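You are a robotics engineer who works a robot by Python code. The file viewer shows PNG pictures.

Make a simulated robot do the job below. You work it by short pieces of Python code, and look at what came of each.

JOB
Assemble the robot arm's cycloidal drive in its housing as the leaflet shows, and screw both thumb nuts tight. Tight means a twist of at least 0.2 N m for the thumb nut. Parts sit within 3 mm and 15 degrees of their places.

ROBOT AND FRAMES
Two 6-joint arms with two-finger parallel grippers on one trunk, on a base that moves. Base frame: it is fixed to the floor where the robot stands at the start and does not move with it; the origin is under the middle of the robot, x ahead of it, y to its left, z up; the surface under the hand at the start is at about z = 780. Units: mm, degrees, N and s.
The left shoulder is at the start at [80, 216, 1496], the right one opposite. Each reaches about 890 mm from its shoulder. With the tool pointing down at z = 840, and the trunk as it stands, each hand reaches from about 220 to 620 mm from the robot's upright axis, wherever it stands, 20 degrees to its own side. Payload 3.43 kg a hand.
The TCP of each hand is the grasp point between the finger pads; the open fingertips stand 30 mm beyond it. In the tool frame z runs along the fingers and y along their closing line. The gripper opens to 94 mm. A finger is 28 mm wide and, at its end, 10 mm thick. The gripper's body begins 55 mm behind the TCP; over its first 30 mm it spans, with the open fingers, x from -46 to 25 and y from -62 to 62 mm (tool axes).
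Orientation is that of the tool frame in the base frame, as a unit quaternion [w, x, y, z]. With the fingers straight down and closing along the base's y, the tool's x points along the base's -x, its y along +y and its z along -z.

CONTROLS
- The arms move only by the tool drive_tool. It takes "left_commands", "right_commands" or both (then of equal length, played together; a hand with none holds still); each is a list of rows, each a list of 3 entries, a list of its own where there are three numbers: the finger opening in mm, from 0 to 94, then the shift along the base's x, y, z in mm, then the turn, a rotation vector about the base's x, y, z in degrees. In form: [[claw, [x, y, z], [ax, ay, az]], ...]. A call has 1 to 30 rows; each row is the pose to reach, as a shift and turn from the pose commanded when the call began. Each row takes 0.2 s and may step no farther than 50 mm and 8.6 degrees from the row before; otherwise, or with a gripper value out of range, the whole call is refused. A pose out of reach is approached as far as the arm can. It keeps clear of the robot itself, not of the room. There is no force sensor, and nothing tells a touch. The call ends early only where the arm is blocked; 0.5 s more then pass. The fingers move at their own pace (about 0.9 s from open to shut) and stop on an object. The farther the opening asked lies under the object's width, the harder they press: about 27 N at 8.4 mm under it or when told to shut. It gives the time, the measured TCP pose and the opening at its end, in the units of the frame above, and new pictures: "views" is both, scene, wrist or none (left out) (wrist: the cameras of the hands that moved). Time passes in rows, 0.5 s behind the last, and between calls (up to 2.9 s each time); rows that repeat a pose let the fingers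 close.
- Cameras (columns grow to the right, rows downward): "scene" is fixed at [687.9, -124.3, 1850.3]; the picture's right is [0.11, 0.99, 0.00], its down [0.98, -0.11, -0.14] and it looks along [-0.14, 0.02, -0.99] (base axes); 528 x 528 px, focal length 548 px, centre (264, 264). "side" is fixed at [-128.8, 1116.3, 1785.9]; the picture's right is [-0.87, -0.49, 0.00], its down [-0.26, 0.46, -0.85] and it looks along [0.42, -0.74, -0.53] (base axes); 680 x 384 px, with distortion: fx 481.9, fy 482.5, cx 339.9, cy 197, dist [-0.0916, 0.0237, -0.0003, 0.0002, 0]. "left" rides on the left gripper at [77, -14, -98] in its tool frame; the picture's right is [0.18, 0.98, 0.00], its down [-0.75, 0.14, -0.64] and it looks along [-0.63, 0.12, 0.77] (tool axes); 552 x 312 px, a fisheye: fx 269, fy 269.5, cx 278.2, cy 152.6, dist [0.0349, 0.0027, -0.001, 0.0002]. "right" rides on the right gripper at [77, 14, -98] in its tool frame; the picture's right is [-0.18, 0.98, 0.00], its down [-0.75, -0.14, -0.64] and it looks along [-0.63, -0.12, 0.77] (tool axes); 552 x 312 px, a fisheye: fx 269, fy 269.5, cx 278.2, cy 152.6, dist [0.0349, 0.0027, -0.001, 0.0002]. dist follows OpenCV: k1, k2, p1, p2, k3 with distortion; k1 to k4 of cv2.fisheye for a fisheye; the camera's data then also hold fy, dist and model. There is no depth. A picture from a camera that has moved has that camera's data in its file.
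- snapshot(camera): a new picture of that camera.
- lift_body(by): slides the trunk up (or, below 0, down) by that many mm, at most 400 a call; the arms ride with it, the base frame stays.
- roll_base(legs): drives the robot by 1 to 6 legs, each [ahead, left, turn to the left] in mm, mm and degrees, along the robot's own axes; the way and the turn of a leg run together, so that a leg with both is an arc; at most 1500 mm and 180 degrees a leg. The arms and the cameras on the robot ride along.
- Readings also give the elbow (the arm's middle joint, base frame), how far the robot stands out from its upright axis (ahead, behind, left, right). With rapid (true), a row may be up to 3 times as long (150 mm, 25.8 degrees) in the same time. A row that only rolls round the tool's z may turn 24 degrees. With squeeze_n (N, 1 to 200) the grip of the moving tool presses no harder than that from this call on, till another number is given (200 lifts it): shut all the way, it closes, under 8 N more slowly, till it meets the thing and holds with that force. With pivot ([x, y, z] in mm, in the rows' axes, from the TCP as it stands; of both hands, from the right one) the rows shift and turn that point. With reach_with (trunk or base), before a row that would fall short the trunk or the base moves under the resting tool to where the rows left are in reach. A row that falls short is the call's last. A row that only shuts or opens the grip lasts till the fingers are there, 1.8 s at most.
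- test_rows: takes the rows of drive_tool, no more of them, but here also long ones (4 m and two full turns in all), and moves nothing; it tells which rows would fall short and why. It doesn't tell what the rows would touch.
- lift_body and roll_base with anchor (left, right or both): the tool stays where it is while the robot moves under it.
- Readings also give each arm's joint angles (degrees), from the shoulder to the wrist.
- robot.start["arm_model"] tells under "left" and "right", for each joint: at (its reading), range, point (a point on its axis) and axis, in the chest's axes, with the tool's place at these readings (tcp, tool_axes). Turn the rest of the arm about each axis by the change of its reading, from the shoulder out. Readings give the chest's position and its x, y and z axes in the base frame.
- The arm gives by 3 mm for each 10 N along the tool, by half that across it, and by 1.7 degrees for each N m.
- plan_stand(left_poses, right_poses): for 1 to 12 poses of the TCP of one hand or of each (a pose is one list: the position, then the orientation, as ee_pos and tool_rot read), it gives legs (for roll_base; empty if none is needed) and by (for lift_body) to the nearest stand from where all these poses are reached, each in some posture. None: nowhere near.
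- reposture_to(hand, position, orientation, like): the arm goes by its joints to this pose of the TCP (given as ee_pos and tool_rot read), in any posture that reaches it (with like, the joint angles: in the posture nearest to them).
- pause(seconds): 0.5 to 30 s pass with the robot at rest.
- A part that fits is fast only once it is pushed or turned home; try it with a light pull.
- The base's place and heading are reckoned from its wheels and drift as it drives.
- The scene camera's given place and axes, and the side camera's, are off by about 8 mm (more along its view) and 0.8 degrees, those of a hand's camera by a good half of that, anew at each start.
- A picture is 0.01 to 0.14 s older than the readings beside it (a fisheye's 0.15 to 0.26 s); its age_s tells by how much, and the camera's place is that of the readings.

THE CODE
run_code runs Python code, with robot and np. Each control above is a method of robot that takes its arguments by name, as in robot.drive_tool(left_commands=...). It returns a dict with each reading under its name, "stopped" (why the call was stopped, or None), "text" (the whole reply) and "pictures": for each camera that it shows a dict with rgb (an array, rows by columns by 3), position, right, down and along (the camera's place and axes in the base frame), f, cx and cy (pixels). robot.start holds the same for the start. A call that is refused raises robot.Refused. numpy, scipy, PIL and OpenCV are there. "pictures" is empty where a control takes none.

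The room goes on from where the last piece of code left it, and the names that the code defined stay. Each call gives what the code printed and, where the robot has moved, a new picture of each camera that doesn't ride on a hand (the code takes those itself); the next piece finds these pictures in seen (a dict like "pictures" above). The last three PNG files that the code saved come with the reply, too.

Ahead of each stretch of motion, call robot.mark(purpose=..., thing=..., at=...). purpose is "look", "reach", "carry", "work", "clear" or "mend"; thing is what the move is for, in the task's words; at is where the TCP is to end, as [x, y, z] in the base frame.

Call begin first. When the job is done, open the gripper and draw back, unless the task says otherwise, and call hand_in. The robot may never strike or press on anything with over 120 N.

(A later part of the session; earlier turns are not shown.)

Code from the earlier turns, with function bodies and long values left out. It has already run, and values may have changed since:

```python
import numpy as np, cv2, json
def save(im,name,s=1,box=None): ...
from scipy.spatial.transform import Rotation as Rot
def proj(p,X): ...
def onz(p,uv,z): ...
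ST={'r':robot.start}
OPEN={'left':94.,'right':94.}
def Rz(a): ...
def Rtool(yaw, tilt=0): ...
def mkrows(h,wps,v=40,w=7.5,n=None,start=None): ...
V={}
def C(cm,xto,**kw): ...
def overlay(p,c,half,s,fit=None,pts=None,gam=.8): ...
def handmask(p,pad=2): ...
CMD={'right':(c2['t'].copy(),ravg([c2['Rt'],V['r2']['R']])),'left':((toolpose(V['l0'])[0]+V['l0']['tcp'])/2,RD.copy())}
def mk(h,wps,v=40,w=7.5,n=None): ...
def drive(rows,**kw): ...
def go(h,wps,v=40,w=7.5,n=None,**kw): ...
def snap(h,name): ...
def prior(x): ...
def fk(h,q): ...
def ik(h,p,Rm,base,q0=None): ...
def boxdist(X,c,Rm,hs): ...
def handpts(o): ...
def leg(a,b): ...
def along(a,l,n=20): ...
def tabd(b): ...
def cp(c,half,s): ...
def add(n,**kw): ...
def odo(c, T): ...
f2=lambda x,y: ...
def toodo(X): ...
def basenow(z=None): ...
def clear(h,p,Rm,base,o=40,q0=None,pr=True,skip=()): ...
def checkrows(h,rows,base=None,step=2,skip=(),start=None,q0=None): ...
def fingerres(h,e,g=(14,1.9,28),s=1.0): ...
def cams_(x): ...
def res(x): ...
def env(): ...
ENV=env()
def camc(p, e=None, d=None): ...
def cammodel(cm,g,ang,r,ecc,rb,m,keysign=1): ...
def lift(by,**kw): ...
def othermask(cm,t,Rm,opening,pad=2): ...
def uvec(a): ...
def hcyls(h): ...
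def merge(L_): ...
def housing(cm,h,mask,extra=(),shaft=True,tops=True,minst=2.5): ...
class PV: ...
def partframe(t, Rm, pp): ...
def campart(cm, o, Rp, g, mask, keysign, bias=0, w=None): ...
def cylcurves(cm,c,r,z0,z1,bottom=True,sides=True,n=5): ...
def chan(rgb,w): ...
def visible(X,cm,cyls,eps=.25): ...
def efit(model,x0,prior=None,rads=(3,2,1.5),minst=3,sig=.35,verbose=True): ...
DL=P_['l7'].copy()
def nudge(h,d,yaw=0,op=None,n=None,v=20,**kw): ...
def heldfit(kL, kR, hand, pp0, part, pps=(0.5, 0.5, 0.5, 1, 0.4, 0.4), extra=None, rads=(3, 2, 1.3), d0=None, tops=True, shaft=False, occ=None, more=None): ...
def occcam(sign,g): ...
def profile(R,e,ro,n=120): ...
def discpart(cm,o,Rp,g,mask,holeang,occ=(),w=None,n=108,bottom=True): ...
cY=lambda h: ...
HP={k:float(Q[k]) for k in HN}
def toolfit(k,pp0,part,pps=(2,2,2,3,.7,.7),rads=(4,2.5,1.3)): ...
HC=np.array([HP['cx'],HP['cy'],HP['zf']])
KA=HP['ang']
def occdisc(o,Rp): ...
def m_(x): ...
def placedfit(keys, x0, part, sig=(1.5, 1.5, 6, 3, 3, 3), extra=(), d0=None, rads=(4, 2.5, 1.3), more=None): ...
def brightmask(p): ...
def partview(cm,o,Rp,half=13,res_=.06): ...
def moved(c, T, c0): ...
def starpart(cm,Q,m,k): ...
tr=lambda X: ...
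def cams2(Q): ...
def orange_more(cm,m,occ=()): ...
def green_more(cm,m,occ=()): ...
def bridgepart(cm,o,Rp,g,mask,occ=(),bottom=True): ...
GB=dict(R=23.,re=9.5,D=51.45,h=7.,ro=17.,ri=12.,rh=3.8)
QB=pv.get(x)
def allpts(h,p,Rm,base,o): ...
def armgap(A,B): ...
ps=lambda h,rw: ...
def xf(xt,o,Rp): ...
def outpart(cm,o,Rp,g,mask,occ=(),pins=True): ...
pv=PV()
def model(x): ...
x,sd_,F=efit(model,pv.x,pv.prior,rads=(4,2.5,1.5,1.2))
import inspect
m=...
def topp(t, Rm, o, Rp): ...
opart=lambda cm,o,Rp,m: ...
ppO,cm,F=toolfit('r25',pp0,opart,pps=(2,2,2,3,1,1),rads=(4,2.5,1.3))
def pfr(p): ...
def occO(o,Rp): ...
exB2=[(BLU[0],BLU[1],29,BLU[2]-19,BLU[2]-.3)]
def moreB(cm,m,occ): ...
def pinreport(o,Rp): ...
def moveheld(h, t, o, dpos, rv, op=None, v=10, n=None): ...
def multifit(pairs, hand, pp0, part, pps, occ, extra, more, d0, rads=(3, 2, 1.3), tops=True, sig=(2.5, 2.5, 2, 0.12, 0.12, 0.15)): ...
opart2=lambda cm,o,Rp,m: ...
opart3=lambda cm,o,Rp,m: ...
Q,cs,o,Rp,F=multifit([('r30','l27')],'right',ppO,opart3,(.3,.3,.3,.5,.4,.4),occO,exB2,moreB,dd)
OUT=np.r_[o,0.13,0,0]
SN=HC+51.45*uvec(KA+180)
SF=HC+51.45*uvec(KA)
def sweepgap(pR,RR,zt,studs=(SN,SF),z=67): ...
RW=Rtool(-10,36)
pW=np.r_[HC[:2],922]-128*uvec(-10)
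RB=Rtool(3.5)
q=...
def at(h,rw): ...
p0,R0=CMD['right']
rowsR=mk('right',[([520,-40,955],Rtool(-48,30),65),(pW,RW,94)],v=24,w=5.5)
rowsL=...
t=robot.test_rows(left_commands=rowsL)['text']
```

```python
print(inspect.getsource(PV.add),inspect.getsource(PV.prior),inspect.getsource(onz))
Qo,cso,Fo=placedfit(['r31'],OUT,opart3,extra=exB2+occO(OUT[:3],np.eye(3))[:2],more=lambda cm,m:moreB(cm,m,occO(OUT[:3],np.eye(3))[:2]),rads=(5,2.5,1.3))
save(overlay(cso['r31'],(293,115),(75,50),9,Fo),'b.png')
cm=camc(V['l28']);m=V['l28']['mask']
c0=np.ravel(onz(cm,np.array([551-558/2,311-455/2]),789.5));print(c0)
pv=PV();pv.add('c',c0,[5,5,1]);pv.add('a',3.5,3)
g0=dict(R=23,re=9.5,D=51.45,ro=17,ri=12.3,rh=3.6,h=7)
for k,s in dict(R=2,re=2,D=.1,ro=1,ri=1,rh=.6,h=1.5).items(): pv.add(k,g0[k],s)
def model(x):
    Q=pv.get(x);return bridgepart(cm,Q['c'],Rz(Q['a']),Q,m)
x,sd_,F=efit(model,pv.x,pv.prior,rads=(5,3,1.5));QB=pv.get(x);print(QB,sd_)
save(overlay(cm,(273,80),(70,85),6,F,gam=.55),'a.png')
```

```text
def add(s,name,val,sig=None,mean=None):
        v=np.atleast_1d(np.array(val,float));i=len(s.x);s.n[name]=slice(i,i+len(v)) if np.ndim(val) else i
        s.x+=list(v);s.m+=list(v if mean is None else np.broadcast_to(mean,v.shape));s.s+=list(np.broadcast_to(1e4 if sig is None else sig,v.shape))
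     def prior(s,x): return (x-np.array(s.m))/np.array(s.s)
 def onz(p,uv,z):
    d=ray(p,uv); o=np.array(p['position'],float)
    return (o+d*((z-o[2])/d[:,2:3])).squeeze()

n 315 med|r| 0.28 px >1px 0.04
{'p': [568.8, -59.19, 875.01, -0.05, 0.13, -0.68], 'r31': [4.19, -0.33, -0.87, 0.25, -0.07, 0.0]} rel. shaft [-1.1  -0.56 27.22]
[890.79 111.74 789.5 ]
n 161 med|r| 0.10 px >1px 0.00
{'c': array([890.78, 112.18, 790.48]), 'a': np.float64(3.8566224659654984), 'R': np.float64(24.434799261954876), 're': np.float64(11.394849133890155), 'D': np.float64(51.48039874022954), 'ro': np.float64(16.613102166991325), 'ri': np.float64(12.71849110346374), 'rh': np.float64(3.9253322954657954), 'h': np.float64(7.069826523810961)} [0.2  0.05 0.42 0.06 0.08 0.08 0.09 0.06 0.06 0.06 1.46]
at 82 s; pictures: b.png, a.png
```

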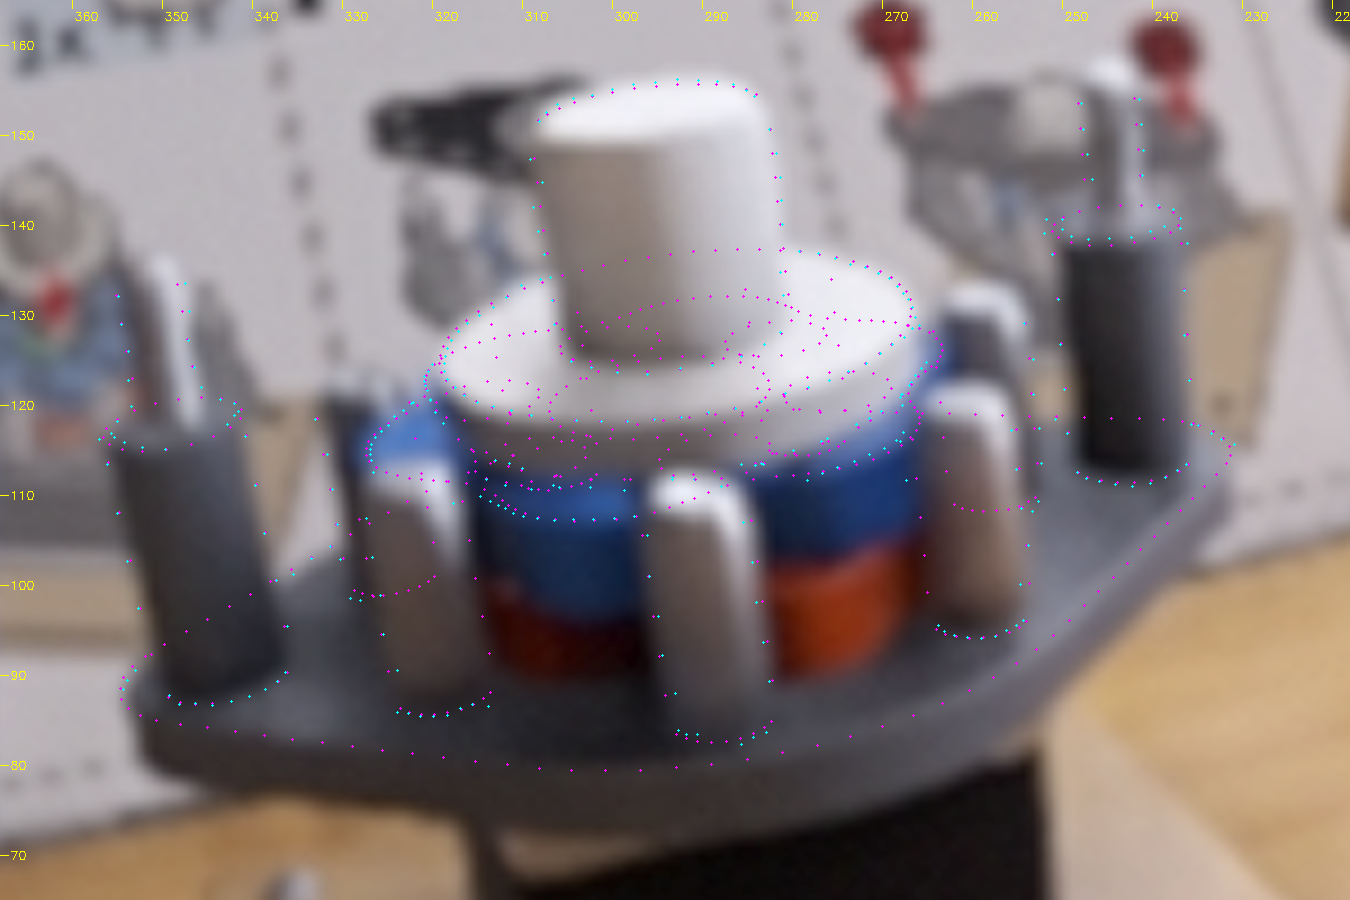

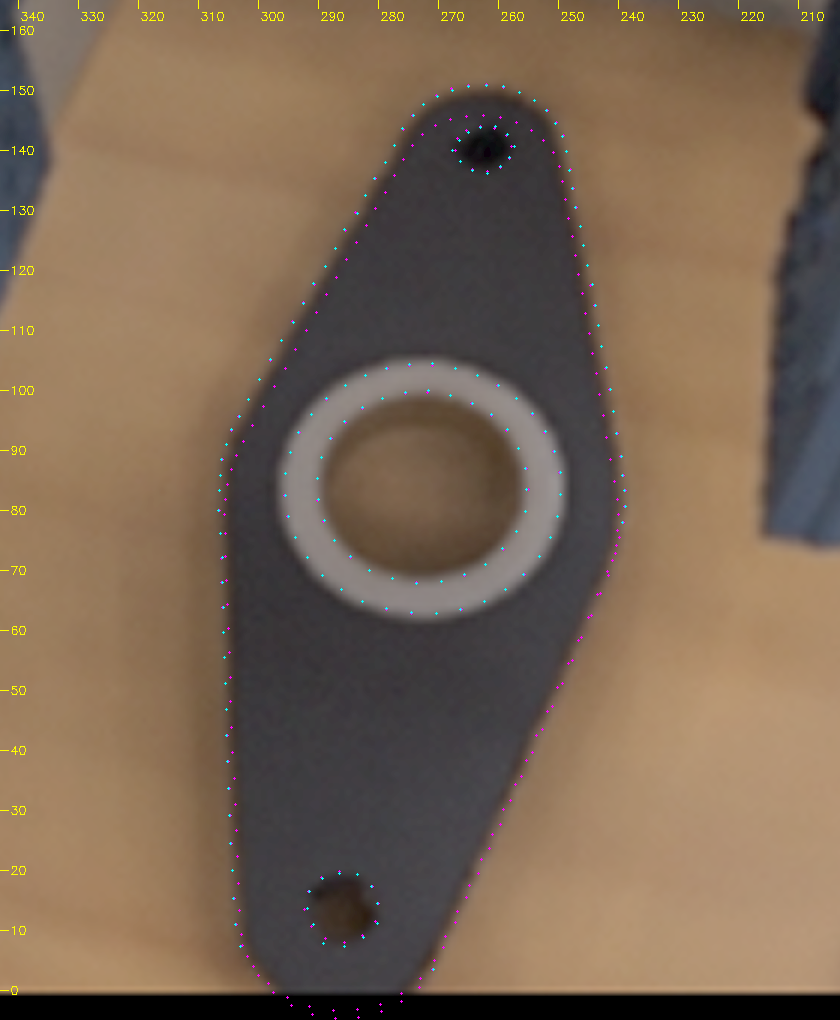

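```python
DRW=Qo['r31'].copy()
print('nut2',onz(cm,np.array([551-1089/2,311-518/2]),794.5), cm['t'],CMD['left'][0])
GB={k:float(QB[k]) for k in('R','re','D','ro','ri','rh','h')};GB['h']=7.5
off=CMD['left'][0]-cm['t'];dyaw=np.degrees(Rot.from_matrix(CMD['left'][1]@cm['Rt'].T).as_rotvec())[2];print(off,dyaw)
RB=Rtool(float(QB['a'])+dyaw);pB=np.r_[QB['c'][:2],814.2]+off
rows=mk('left',[(pB+[-1.5,.2,18],RB,62),(pB,RB,60)],v=20);checkrows('left',rows,skip=('table',))
robot.mark(purpose='reach',thing='black bridge',at=[float(a) for a in pB])
drive({'left':rows});snap('left','l29')
cm=camc(V['l29'])
bpart=lambda cm,o,Rp,m:bridgepart(cm,o,Rp,GB,m)
pp0=topp(cm['t'],cm['Rt'],QB['c'],Rz(QB['a']));print(pp0)
ppB,cm,F=toolfit('l29',pp0,bpart,pps=(2,2,2,2,.3,.3),rads=(5,2.5,1.3))
save(overlay(cm,(273,100),(110,105),5,F,gam=.55),'a.png')
```

```text
nut2 [ 894.17 -129.31  794.5 ] [878.94 114.43 872.11] [879. 114. 872.]
[ 0.06 -0.43 -0.11] -0.19617914820492405
left 4 rows; min [((25.0, 'elb', 'knob'), 1, np.float64(0.0)), ((25.0, 'elb', 'knob'), 2, np.float64(0.0))] max err 0.0 end q [  12.  -11.    0.  111.   -0. -100.   82.]
left [889.5 112.5 813.1] yaw 3.67 z-axis [-0.01  0.23] open 60.3 J [11.9, -10.9, 0.0, 111.2, -0.1, -100.5, 82.0] t 83.5
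  read-cmd [-1.34  0.75 -0.99] [0.23 0.01 0.01]
[-0.15 -0.24 23.22  0.17  0.16  0.02]
n 164 med|r| 0.14 px >1px 0.02
in tool [-0.51 -0.34 24.56  0.22  0.48  0.16] sd [0.07 0.03 0.12 0.05 0.22 0.11]
at 84 s; pictures: scene, side, a.png
```

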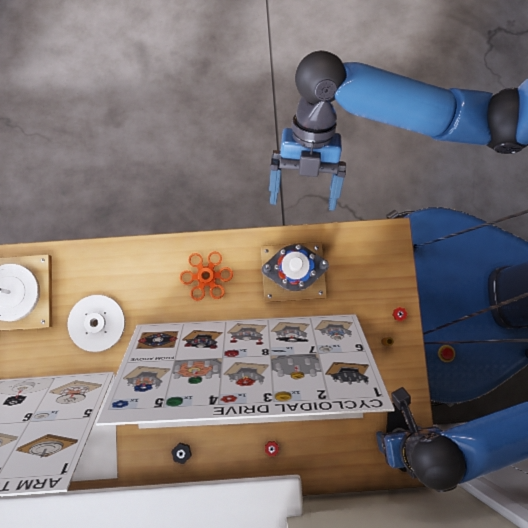

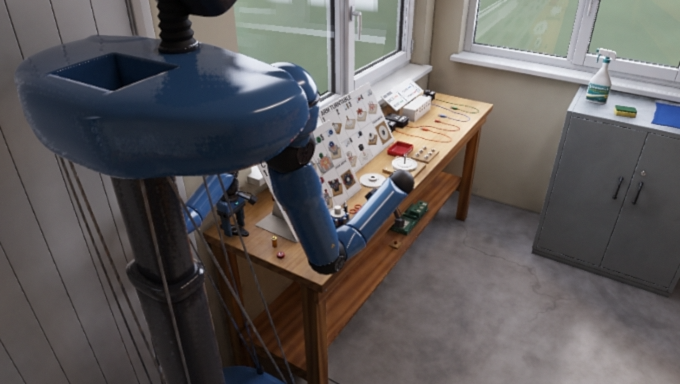

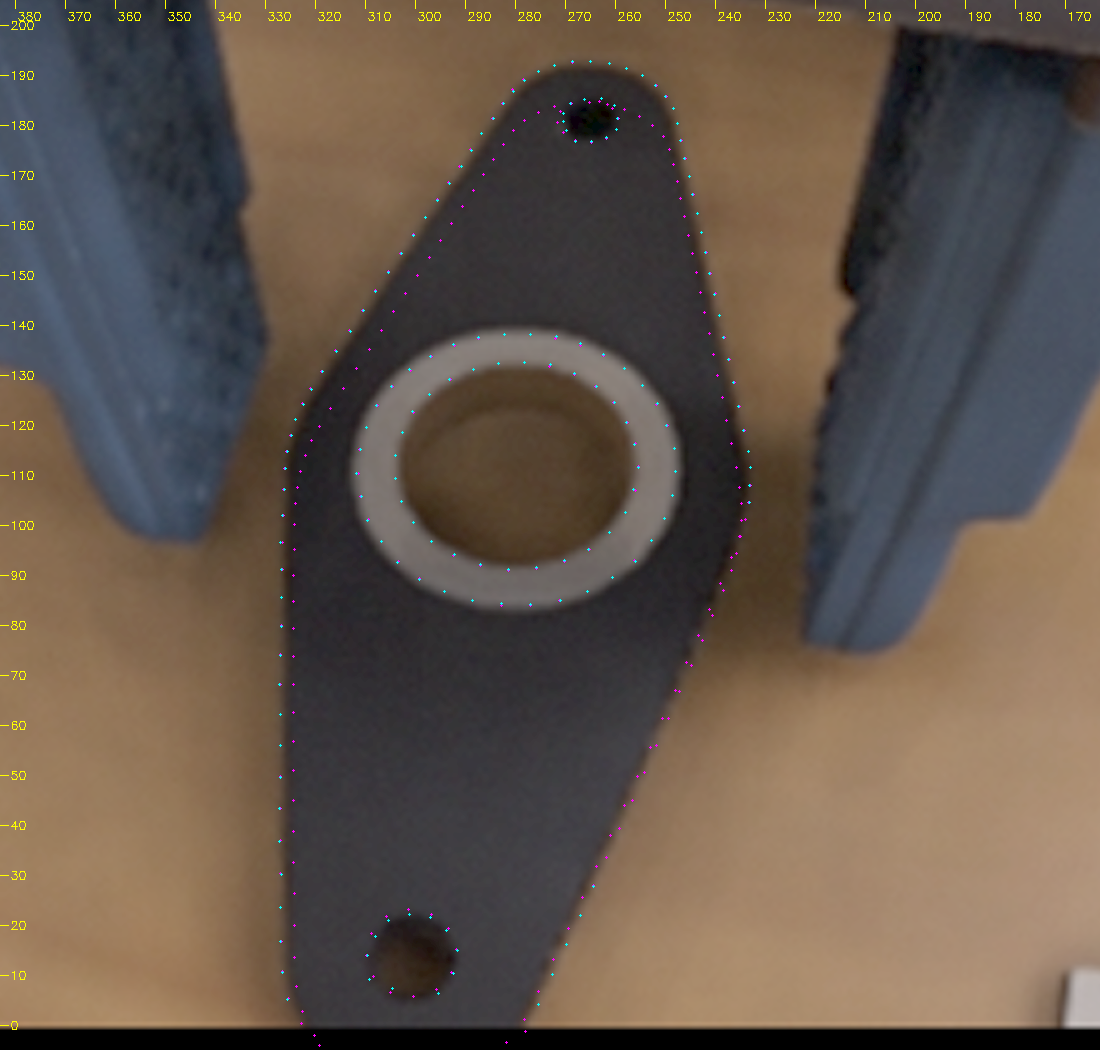

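```python
d=RB@[-.5,-.3,0]+[0,0,-1.7];d=[float(a) for a in d]
drive({'left':[[56,d,[0,0,0]],[36,d,[0,0,0]],[36,d,[0,0,0]],[36,d,[0,0,0]]]});snap('left','l30')
ppB,cm,F=toolfit('l30',ppB+[.5,.3,-1.7,0,-.3,-.1],bpart,pps=(2,2,2,2,.4,.4),rads=(4,2.5,1.3))
save(overlay(cm,(273,100),(110,105),5,F,gam=.55),'a.png')
# carry plan at several trunk heights
def bridgepts(t,Rm):
    o,Rp=partframe(t,Rm,ppB);return np.array([o+Rp@[x,y,z] for x,y in[(-63,0),(63,0),(-55,11),(55,11),(-55,-11),(55,-11),(0,25),(0,-25),(-28,18),(28,18),(-28,-18),(28,-18)] for z in(0,-8)])
for zt in(1440,1460):
    dz=zt-1361;st=(CMD['left'][0]+[0,0,dz],CMD['left'][1])
    rows=mkrows('left',[([800,140,935],Rtool(-8),36),([680,128,945],Rtool(-50),36),([590,30,948],Rtool(-84),36),([569.9,-58.6,940],Rtool(-90),36)],32,7.5,start=st)
    q=ik('left',*st,basenow(zt))[0];print(zt)
    for rw in rows:
        t,Rm=st[0]+rw[1],Rot.from_rotvec(np.radians(rw[2])).as_matrix()@st[1]
        q,err,rs=clear('left',t,Rm,basenow(zt),50,q0=q,pr=False);B=bridgepts(t,Rm)
        print(np.round(t),round(err,1),np.round(q),rs[:2],sorted((round(float(boxdist(B,*b).min())),e) for e,b in ENV.items())[:1])
```

```text
left [890.8 111.5 812. ] yaw 3.67 z-axis [0.11 0.23] open 47.0 J [12.0, -10.9, 0.0, 111.0, -0.1, -100.3, 81.9] t 84.6
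  read-cmd [-0.56  0.02 -0.39] [ 0.23 -0.11  0.01]
n 155 med|r| 0.19 px >1px 0.02
in tool [ 0.17 -0.43 21.77  0.25  0.45  0.23] sd [0.08 0.03 0.13 0.05 0.25 0.11]
1440
[877. 118. 900.] 0.0 [  10.  -12.    0.  114.   -0. -101.   83.] [(25.0, 'cam', 'leaf'), (32.0, 'elb', 'knob')] [(50, 'wall')]
[849. 129. 916.] 0.0 [   4.  -14.    0.  118.   -0. -104.   85.] [(30.0, 'body', 'leaf'), (40.0, 'wrist', 'leaf')] [(78, 'wall')]
[823. 137. 929.] 0.0 [  -2.  -15.    0.  121.    0. -106.   87.] [(33.0, 'body', 'leaf'), (44.0, 'wrist', 'leaf')] [(80, 'leaf')]
[798. 140. 935.] 0.0 [  -7.  -15.    0.  123.    0. -107.   89.] [(32.0, 'body', 'leaf'), (47.0, 'fing', 'leaf')] [(75, 'leaf')]
[776. 140. 938.] 0.0 [ -12.  -14.    0.  122.    0. -108.   87.] [(29.0, 'body', 'leaf'), (43.0, 'fing', 'leaf')] [(65, 'leaf')]
[755. 138. 940.] 0.0 [ -17.  -13.    0.  122.    0. -109.   84.] [(33.0, 'body', 'leaf'), (41.0, 'fing', 'leaf')] [(60, 'leaf')]
[734. 137. 942.] 0.0 [ -21.  -12.    0.  121.    0. -109.   81.] [(40.0, 'fing', 'leaf'), (44.0, 'body', 'leaf')] [(52, 'leaf')]
[715. 134. 943.] 0.0 [ -24.  -10.    0.  120.    0. -110.   77.] [(46.0, 'fing', 'leaf'), (47.0, 'upper', 'knob')] [(38, 'leaf')]
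[695. 131. 944.] 0.0 [ -27.   -8.    0.  118.    0. -110.   73.] [(45.0, 'upper', 'knob'), (50.0, 'elb', 'knob')] [(30, 'leaf')]
[676. 127. 945.] 0.0 [ -30.   -6.    0.  116.    0. -110.   69.] [(46.0, 'upper', 'knob'), (51.0, 'elb', 'knob')] [(27, 'leaf')]
[654. 115. 946.] 0.0 [ -32.   -3.    0.  113.    0. -110.   64.] [(53.0, 'upper', 'knob'), (58.0, 'elb', 'knob')] [(40, 'leaf')]
[632.  95. 947.] 0.0 [ -34.    2.    0.  108.    0. -110.   58.] [(66.0, 'fing', 'housing'), (67.0, 'fing', 'leaf')] [(51, 'housing')]
[612.  70. 948.] 0.0 [ -34.    7.    0.  102.    0. -109.   51.] [(47.0, 'fing', 'housing'), (70.0, 'fing', 'leaf')] [(25, 'housing')]
[596.  43. 948.] 0.0 [ -34.   11.    0.   96.    0. -108.   44.] [(29.0, 'fing', 'housing'), (83.0, 'fing', 'leaf')] [(23, 'housing')]
[586.  18. 948.] 0.0 [ -33.   16.    0.   90.    0. -106.   38.] [(23.0, 'fing', 'housing'), (92.0, 'fing', 'leaf')] [(23, 'housing')]
[577. -11. 946.] 0.0 [ -32.   20.    0.   83.    0. -103.   35.] [(21.0, 'fing', 'housing'), (98.0, 'fing', 'leaf')] [(20, 'housing')]
[571. -42. 942.] 0.0 [ -31.   25.    0.   75.    0. -100.   32.] [(17.0, 'fing', 'housing'), (101.0, 'fing', 'leaf')] [(17, 'housing')]
[570. -59. 940.] 0.0 [-30.  28.   0.  70.   0. -98.  30.] [(15.0, 'fing', 'housing'), (100.0, 'body', 'housing')] [(15, 'housing')]
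1460
[876. 118. 916.] 0.0 [   9.  -12.    0.  113.   -0. -101.   83.] [(25.0, 'cam', 'leaf'), (39.0, 'elb', 'knob')] [(51, 'wall')]
[847. 130. 925.] 0.0 [   3.  -14.    0.  116.    0. -102.   85.] [(27.0, 'body', 'leaf'), (41.0, 'wrist', 'leaf')] [(81, 'wall')]
[819. 138. 932.] 0.0 [  -3.  -16.    0.  119.    0. -103.   87.] [(33.0, 'body', 'leaf'), (45.0, 'wrist', 'leaf')] [(79, 'leaf')]
[794. 140. 936.] 0.0 [  -8.  -16.    0.  119.    0. -104.   89.] [(31.0, 'body', 'leaf'), (46.0, 'fing', 'leaf')] [(74, 'leaf')]
[772. 139. 938.] 0.0 [ -13.  -15.    0.  119.    0. -104.   86.] [(28.0, 'body', 'leaf'), (43.0, 'fing', 'leaf')] [(64, 'leaf')]
[751. 138. 940.] 0.0 [ -17.  -14.    0.  119.    0. -105.   84.] [(35.0, 'body', 'leaf'), (41.0, 'fing', 'leaf')] [(60, 'leaf')]
[731. 136. 942.] 0.0 [ -21.  -12.    0.  118.    0. -105.   80.] [(40.0, 'fing', 'leaf'), (45.0, 'body', 'leaf')] [(51, 'leaf')]
[712. 134. 943.] 0.0 [ -25.  -11.    0.  116.    0. -106.   77.] [(48.0, 'fing', 'leaf'), (53.0, 'body', 'leaf')] [(36, 'leaf')]
[693. 130. 944.] 0.0 [ -28.   -9.    0.  115.    0. -106.   73.] [(53.0, 'upper', 'knob'), (58.0, 'elb', 'knob')] [(29, 'leaf')]
[674. 126. 945.] 0.0 [ -31.   -7.    0.  113.    0. -106.   68.] [(54.0, 'upper', 'knob'), (59.0, 'elb', 'knob')] [(28, 'leaf')]
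[652. 114. 946.] 0.0 [ -33.   -3.    0.  110.    0. -107.   63.] [(60.0, 'upper', 'knob'), (65.0, 'elb', 'knob')] [(41, 'leaf')]
[631.  93. 947.] 0.0 [ -34.    1.    0.  105.    0. -106.   57.] [(65.0, 'fing', 'housing'), (67.0, 'fing', 'leaf')] [(49, 'housing')]
[611.  68. 948.] 0.0 [ -34.    6.    0.   99.    0. -105.   51.] [(46.0, 'fing', 'housing'), (71.0, 'fing', 'leaf')] [(25, 'housing')]
[595.  42. 948.] 0.0 [ -34.   11.    0.   93.    0. -104.   43.] [(29.0, 'fing', 'housing'), (84.0, 'fing', 'leaf')] [(23, 'housing')]
[585.  17. 948.] 0.0 [ -33.   15.    0.   87.    0. -102.   38.] [(23.0, 'fing', 'housing'), (92.0, 'fing', 'leaf')] [(23, 'housing')]
[577. -11. 945.] 0.0 [ -32.   20.    0.   80.    0. -100.   35.] [(20.0, 'fing', 'housing'), (98.0, 'fing', 'leaf')] [(20, 'housing')]
[571. -42. 942.] 0.0 [-31.  25.   0.  71.   0. -97.  32.] [(17.0, 'fing', 'housing'), (101.0, 'fing', 'leaf')] [(17, 'housing')]
[570. -59. 940.] 0.0 [-30.  28.   0.  67.   0. -94.  30.] [(15.0, 'fing', 'housing'), (100.0, 'body', 'housing')] [(15, 'housing')]
at 85 s; pictures: scene, side, a.png
```

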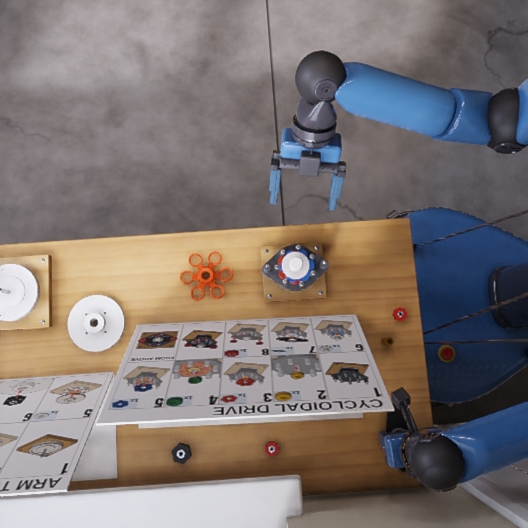

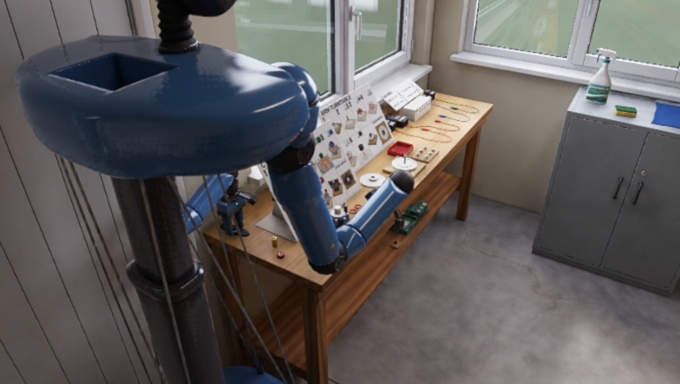

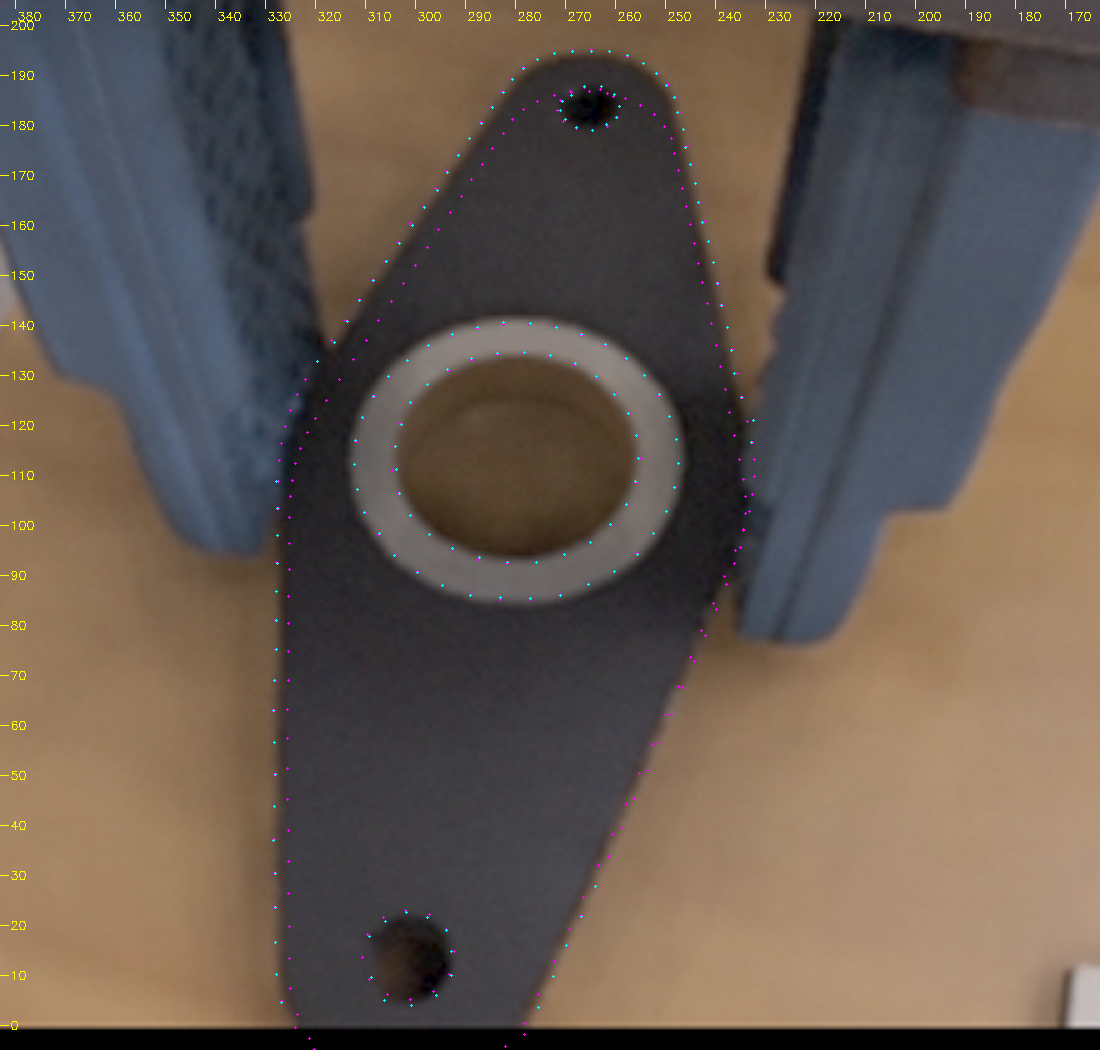

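```python
Rn=Rtool(KA-ppB[3]*0);_,Rp_=partframe(np.zeros(3),Rn,ppB);e_=np.degrees(np.arctan2(Rp_[1,0],Rp_[0,0]))-KA;print(e_)
Rn=Rz(-e_)@Rn;pH=HC+[0,0,50.3+5+7.8]-Rn@ppB[:3];print(pH)
robot.mark(purpose='carry',thing='black bridge',at=[float(a) for a in pH-[0,0,27.5]])
lift(80,anchor='right')
rows=mk('left',[([800,141,933],Rtool(-8),36),([680,128,945],Rtool(-50),36),([590,30,948],Rtool(-84),36),(pH+[1,12,9],Rn,36),(pH,Rn,36)],v=30,w=7)
checkrows('left',rows);t=robot.test_rows(left_commands=rows)['text'];print(t)
assert 'every row' in t
drive({'left':rows});snap('left','l31');snap('right','r32')
save(np.vstack([V['l31']['rgb'][::-1,::-1],V['r32']['rgb'][::-1,::-1]]),'a.png',2)
```

```text
0.25229474258426876
[570.33 -58.81 932.66]
left [890.2 111.5 892.6] yaw 3.67 z-axis [0.11 0.23] open 47.0 J [11.9, -10.8, 0.0, 111.2, -0.1, -100.6, 81.9] t 86.4
right [443.4 -35.3 921.6] yaw -10.05 z-axis [32.97 -5.95] open 92.3 J [10.2, 9.2, 0.0, 87.5, 36.0, -95.6, -86.3] t 86.4
trunk moved 78.20000000000005 [615.9, 471.5, 1438.9]
  read-cmd right [-0.45  1.11 -0.4 ]
  read-cmd left [-1.16  0.02  2.01]
left 19 rows; min [((8.0, 'fing', 'housing'), 18, np.float64(0.0)), ((17.0, 'fing', 'housing'), 17, np.float64(0.0))] max err 0.0 end q [-30.  28.   0.  69.   0. -97.  30.]
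every row is in reach
left [569.2 -58.7 933.9] yaw -90.24 z-axis [-0.08  0.08] open 47.0 J [-30.1, 27.9, 0.0, 69.4, 0.0, -97.4, 30.0] t 90.8
  read-cmd [-1.13  0.11  1.24] [0.08 0.08 0.16]
at 91 s; pictures: scene, side, a.png
```

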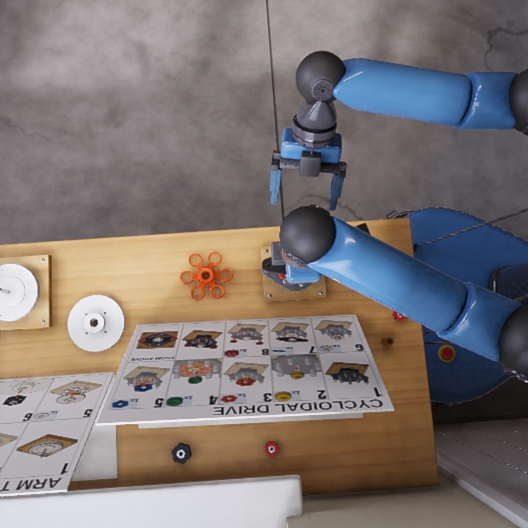

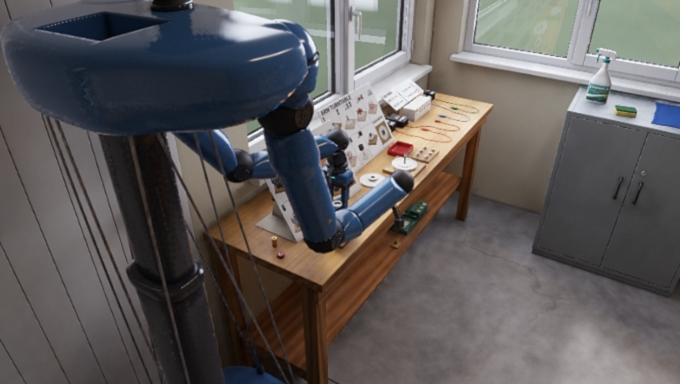

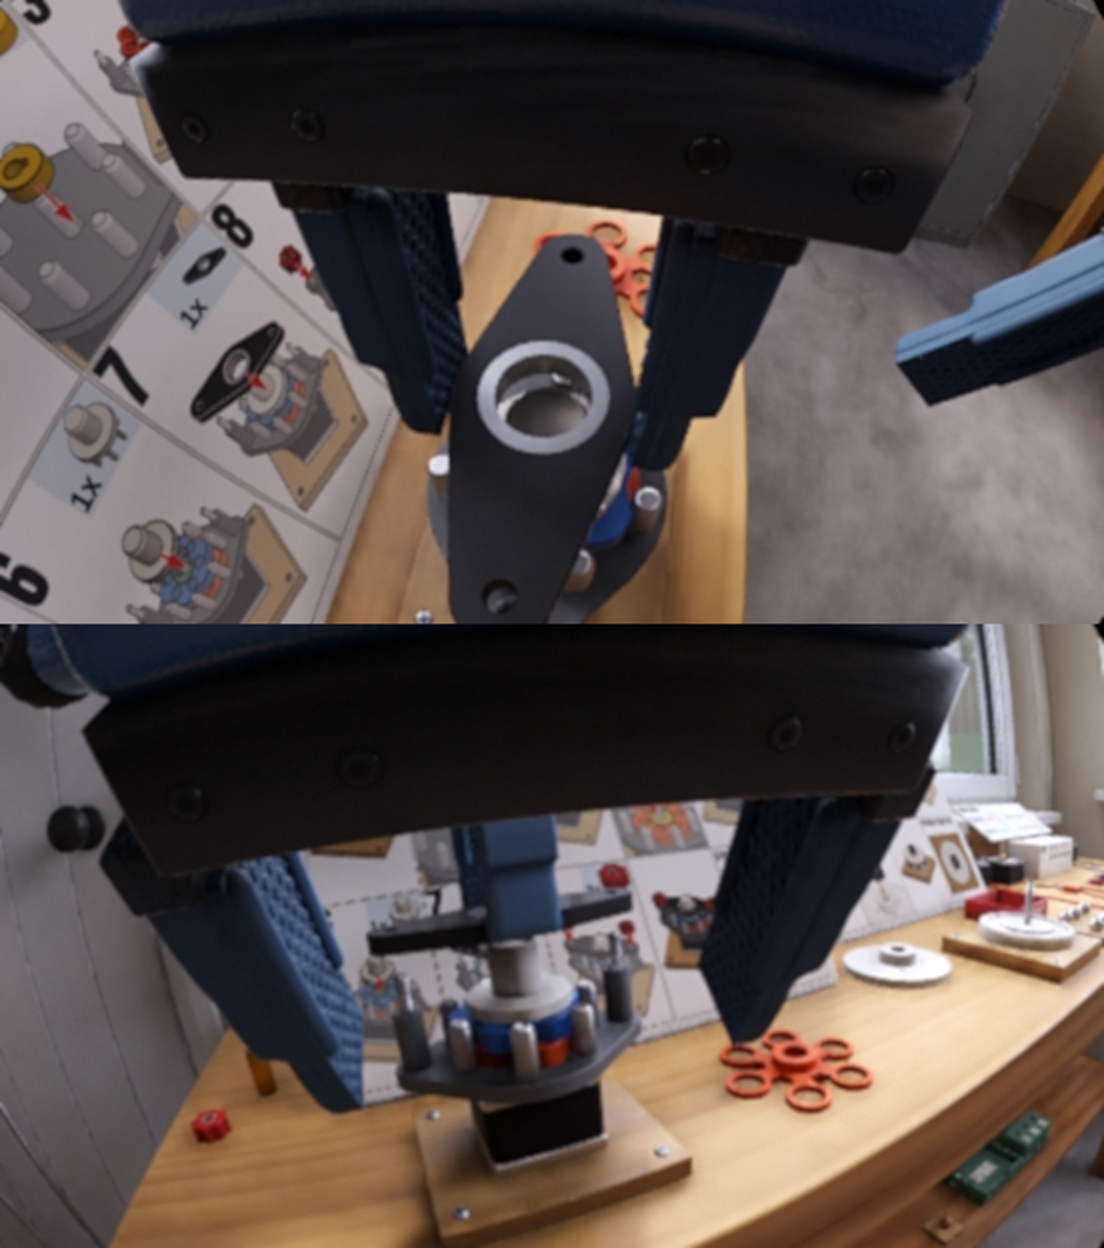

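```python
OUT=np.r_[HC+[-.15,-.4,27.15],0.13,0,0];exOut=exB2+occO(OUT[:3],np.eye(3))[:2]
def bridgemask(cm,o,Rp,g,grow=2):
    be=np.degrees(np.arccos((g['R']-g['re'])/g['D']));P=[]
    for s in(0,180):
        P+=[g['D']*uvec(s)+g['re']*uvec(a) for a in np.linspace(s-be,s+be,12)]+[g['R']*uvec(a) for a in np.linspace(s+be,s+180-be,6)]
    P=np.array(P);P=np.concatenate([np.linspace(a,b,5,endpoint=False) for a,b in zip(P,np.roll(P,-1,0))]);m=np.zeros(cm['rgb'].shape[:2],np.uint8)
    for z in np.linspace(0,-g['h'],8): cv2.fillPoly(m,[np.round(proj(cm,(P+[0,0,z])@Rp.T+o)).astype(np.int32)],1)
    return cv2.dilate(m,np.ones((2*grow+1,)*2,np.uint8))>0
def bridgefit(kL,kR,pp0,d0,pps=(.2,.2,.3,.2,.3,.3),rads=(4,2.5,1.3),hfree=False,stud=True):
    pv=PV();pv.add('pp',pp0,pps);pv.add('left',d0['left'],(2.5,2.5,2,.15,.15,.2));pv.add('right',d0['right'],(2,2,2,.15,.15,.15));pv.add('h',GB['h'],1 if hfree else .01)
    ks={'left':kL,'right':kR}
    def cams(Q): return {h:camc(V[k],None,Q[h]) for h,k in ks.items()}
    x=np.array(pv.x)
    for rr in((rads[0],),rads[1:]):
        Q=pv.get(x);c0=cams(Q);o,Rp=partframe(c0['left']['t'],c0['left']['Rt'],Q['pp'])
        m={'left':handmask(V[kL],0),'right':othermask(c0['right'],c0['left']['t'],c0['left']['Rt'],V[kL]['open'],0)|V[kR]['mask']}
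        mb={h:m[h]|bridgemask(c0[h],o,Rp,GB) for h in m}
        def model(x):
            Q=pv.get(x);cs=cams(Q);o,Rp=partframe(cs['left']['t'],cs['left']['Rt'],Q['pp']);out=[];g=dict(GB,h=Q['h'])
            for h,cm in cs.items():
                out+=housing(cm,HP,mb[h],exOut,tops=h=='left',shaft=False)+moreB(cm,mb[h],exOut[1:])+opart3(cm,OUT[:3],np.eye(3),mb[h])
            out+=bridgepart(cs['left'],o,Rp,g,m['left'],bottom=False)+bridgepart(cs['right'],o,Rp,g,m['right'])[:2]
            # the bridge's two ends as the watcher sees them
            out.append(C(cs['right'],merge(sum([cylcurves(cs['right'],o+s*g['D']*Rp[:,0],g['re'],(o+s*g['D']*Rp[:,0])[2]-g['h']+1.5,(o+s*g['D']*Rp[:,0])[2]-1.5,bottom=False,n=5) for s in(1,-1)],[])),mask=m['right']))
            X=out[-1]['X'];out[-1]['ok']=np.abs((X-o)@Rp[:,0])>g['D']+3
            return out
        x,sd_,F=efit(model,x,pv.prior,rads=rr)
    Q=pv.get(x);cs=cams(Q);o,Rp=partframe(cs['left']['t'],cs['left']['Rt'],Q['pp']);print({k:np.round(v,2).tolist() for k,v in Q.items()},'sd',np.round(sd_[6:9],2))
    print('centre rel',o-HC,'dir-KA %.2f'%(np.degrees(np.arctan2(Rp[1,0],Rp[0,0]))-KA),'axis',np.degrees(Rp[:2,2]),'tcp-cmd',cs['left']['t']-V[kL]['cmd'][0])
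    print('far hole',o+51.45*Rp[:,0]-SF,'near hole',o-51.45*Rp[:,0]-SN)
    return Q,cs,o,Rp,F
Q,cs,o,Rp,F=bridgefit('l31','r32',ppB,{'left':DL*[1,1,1,0,0,0],'right':DRW},hfree=True)
save(overlay(cs['left'],(278,95),(75,100),6,F,gam=.6),'a.png');save(overlay(cs['right'],(298,130),(80,55),9,F),'b.png')
```

```text
n 658 med|r| 0.37 px >1px 0.30
n 612 med|r| 0.27 px >1px 0.10
{'pp': [0.26, -0.46, 21.53, 0.35, 0.3, 0.34], 'left': [1.4, -0.39, 1.17, -0.11, -0.05, 0.12], 'right': [3.56, -0.05, -0.2, 0.37, 0.16, 0.01], 'h': 8.85} sd [0.15 0.11 0.13]
centre rel [ 0.82  0.01 65.11] dir-KA 0.29 axis [ 0.31 -0.36] tcp-cmd [ 0.85 -0.09  1.77]
far hole [ 1.08  0.01 64.78] near hole [ 0.56  0.01 65.43]
at 91 s; pictures: a.png, b.png
```

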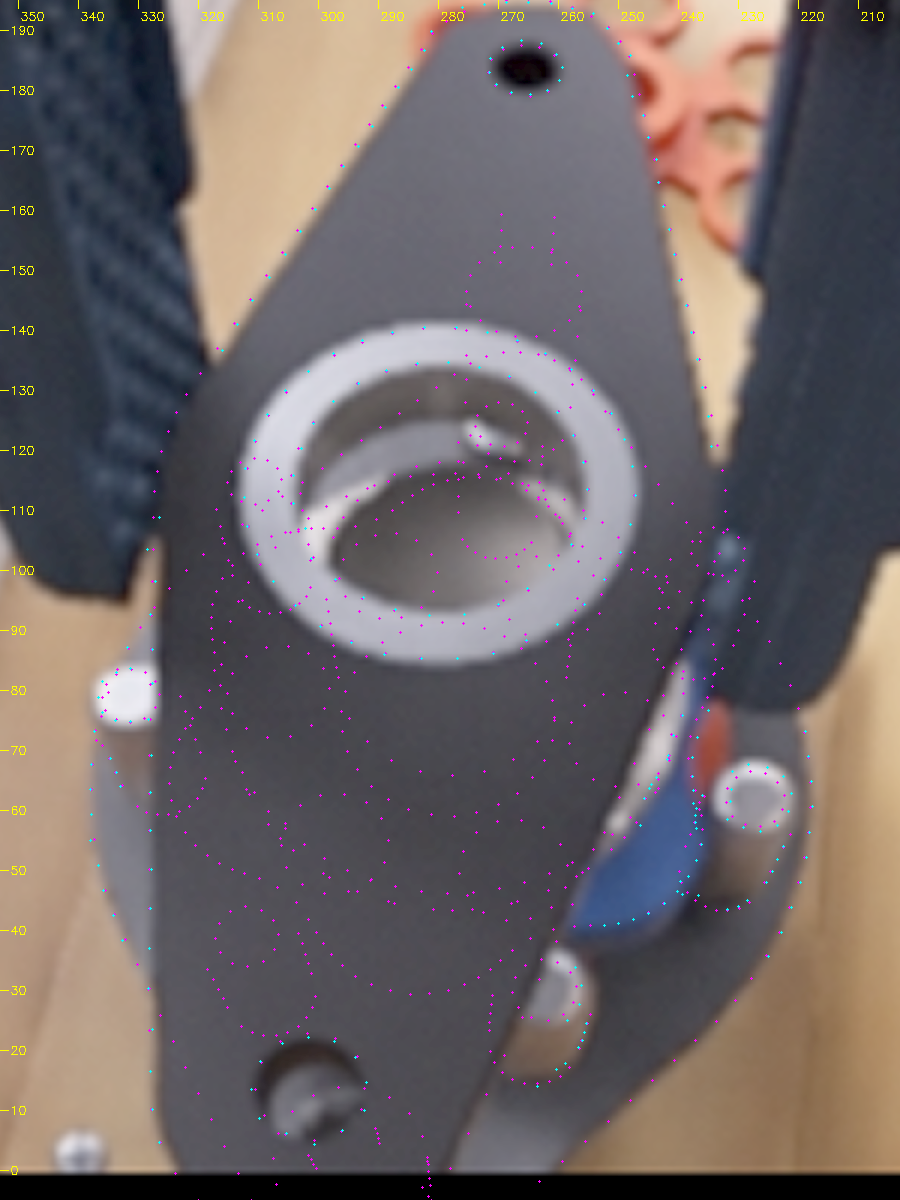

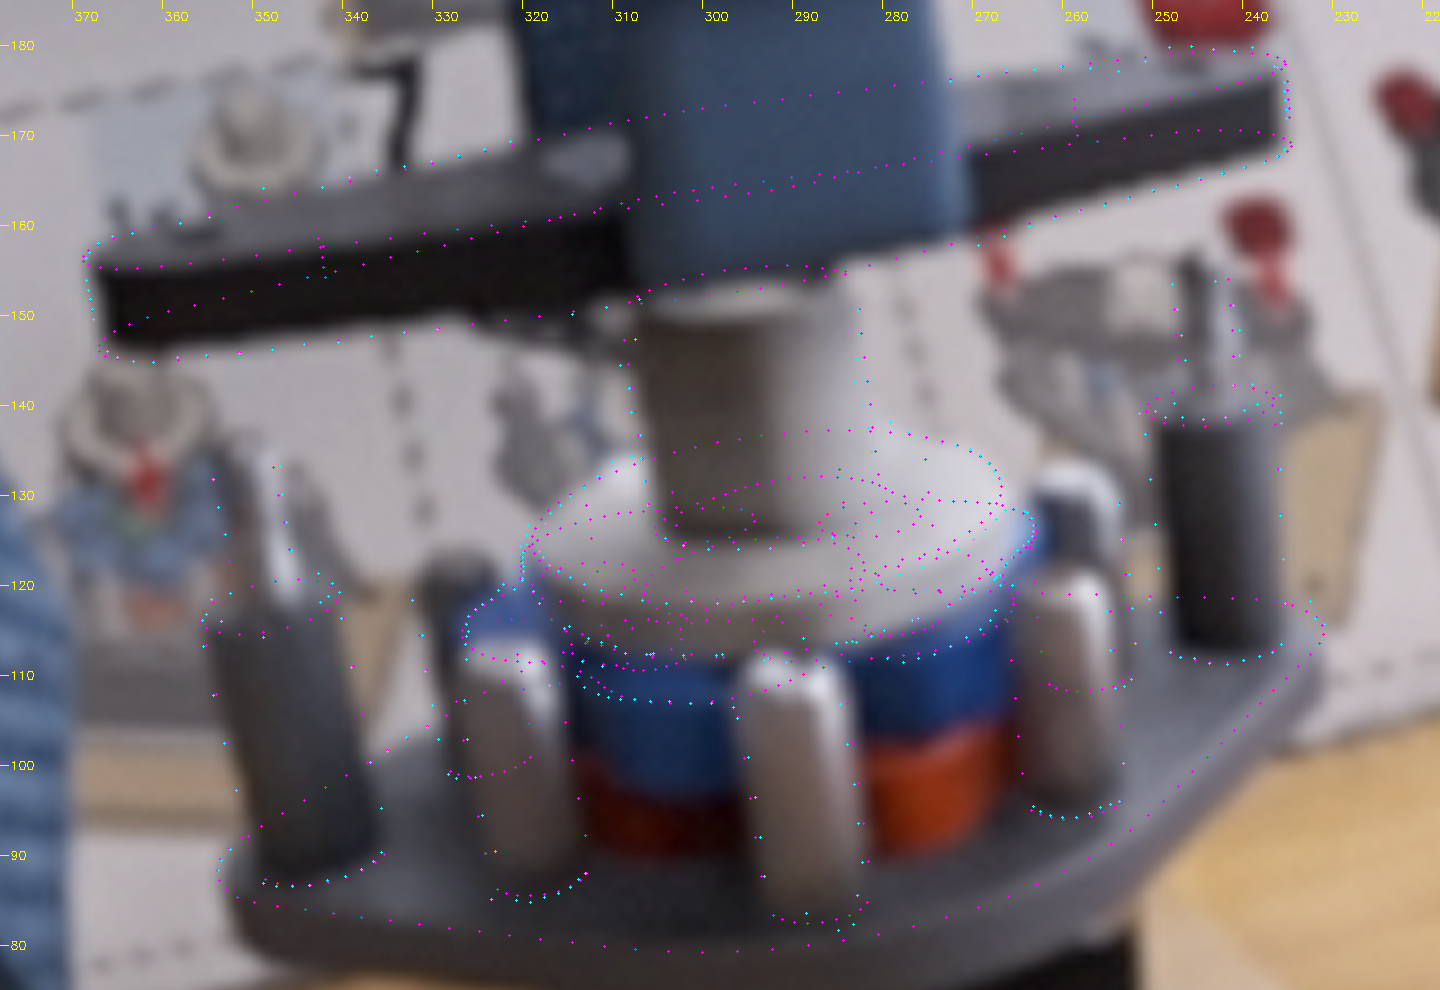

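```python
GB['h']=8.5;ppB=Q['pp'].copy()
rv=[-.15,-.1,-.29]
rows=[[36,[-.9,-.2,-2.5],rv],[36,[-.9,-.2,-5.5],rv],[36,[-.9,-.2,-8],rv],[36,[-.9,-.2,-10],rv]]
drive({'left':rows});snap('left','l32');snap('right','r33')
Q,cs,o,Rp,F=bridgefit('l32','r33',ppB,Q,pps=(.3,.3,.3,.3,.5,.5))
save(overlay(cs['left'],(278,95),(75,100),6,F,gam=.6),'a.png');save(overlay(cs['right'],(298,130),(80,55),9,F),'b.png')
```

```text
left [567.9 -58.4 923.8] yaw -90.65 z-axis [-0.   -0.32] open 47.0 J [-30.2, 27.6, 0.0, 68.1, -0.2, -95.4, 29.6] t 91.9
  read-cmd [-1.53  0.61  1.14] [-0.17  0.1   0.04]
n 644 med|r| 0.33 px >1px 0.28
n 594 med|r| 0.27 px >1px 0.10
{'pp': [0.35, -0.5, 21.42, 0.4, 0.05, 0.5], 'left': [1.47, -0.78, 1.87, -0.21, -0.12, 0.12], 'right': [3.38, -0.38, -0.24, 0.38, 0.19, 0.14], 'h': 8.5} sd [0.14 0.11 0.11]
centre rel [ 0.11 -0.47 55.82] dir-KA -0.07 axis [-0.1  -0.11] tcp-cmd [ 1.02 -0.3   2.38]
far hole [ 0.05 -0.47 55.73] near hole [ 0.17 -0.47 55.92]
at 92 s; pictures: scene, side, a.png, b.png
```

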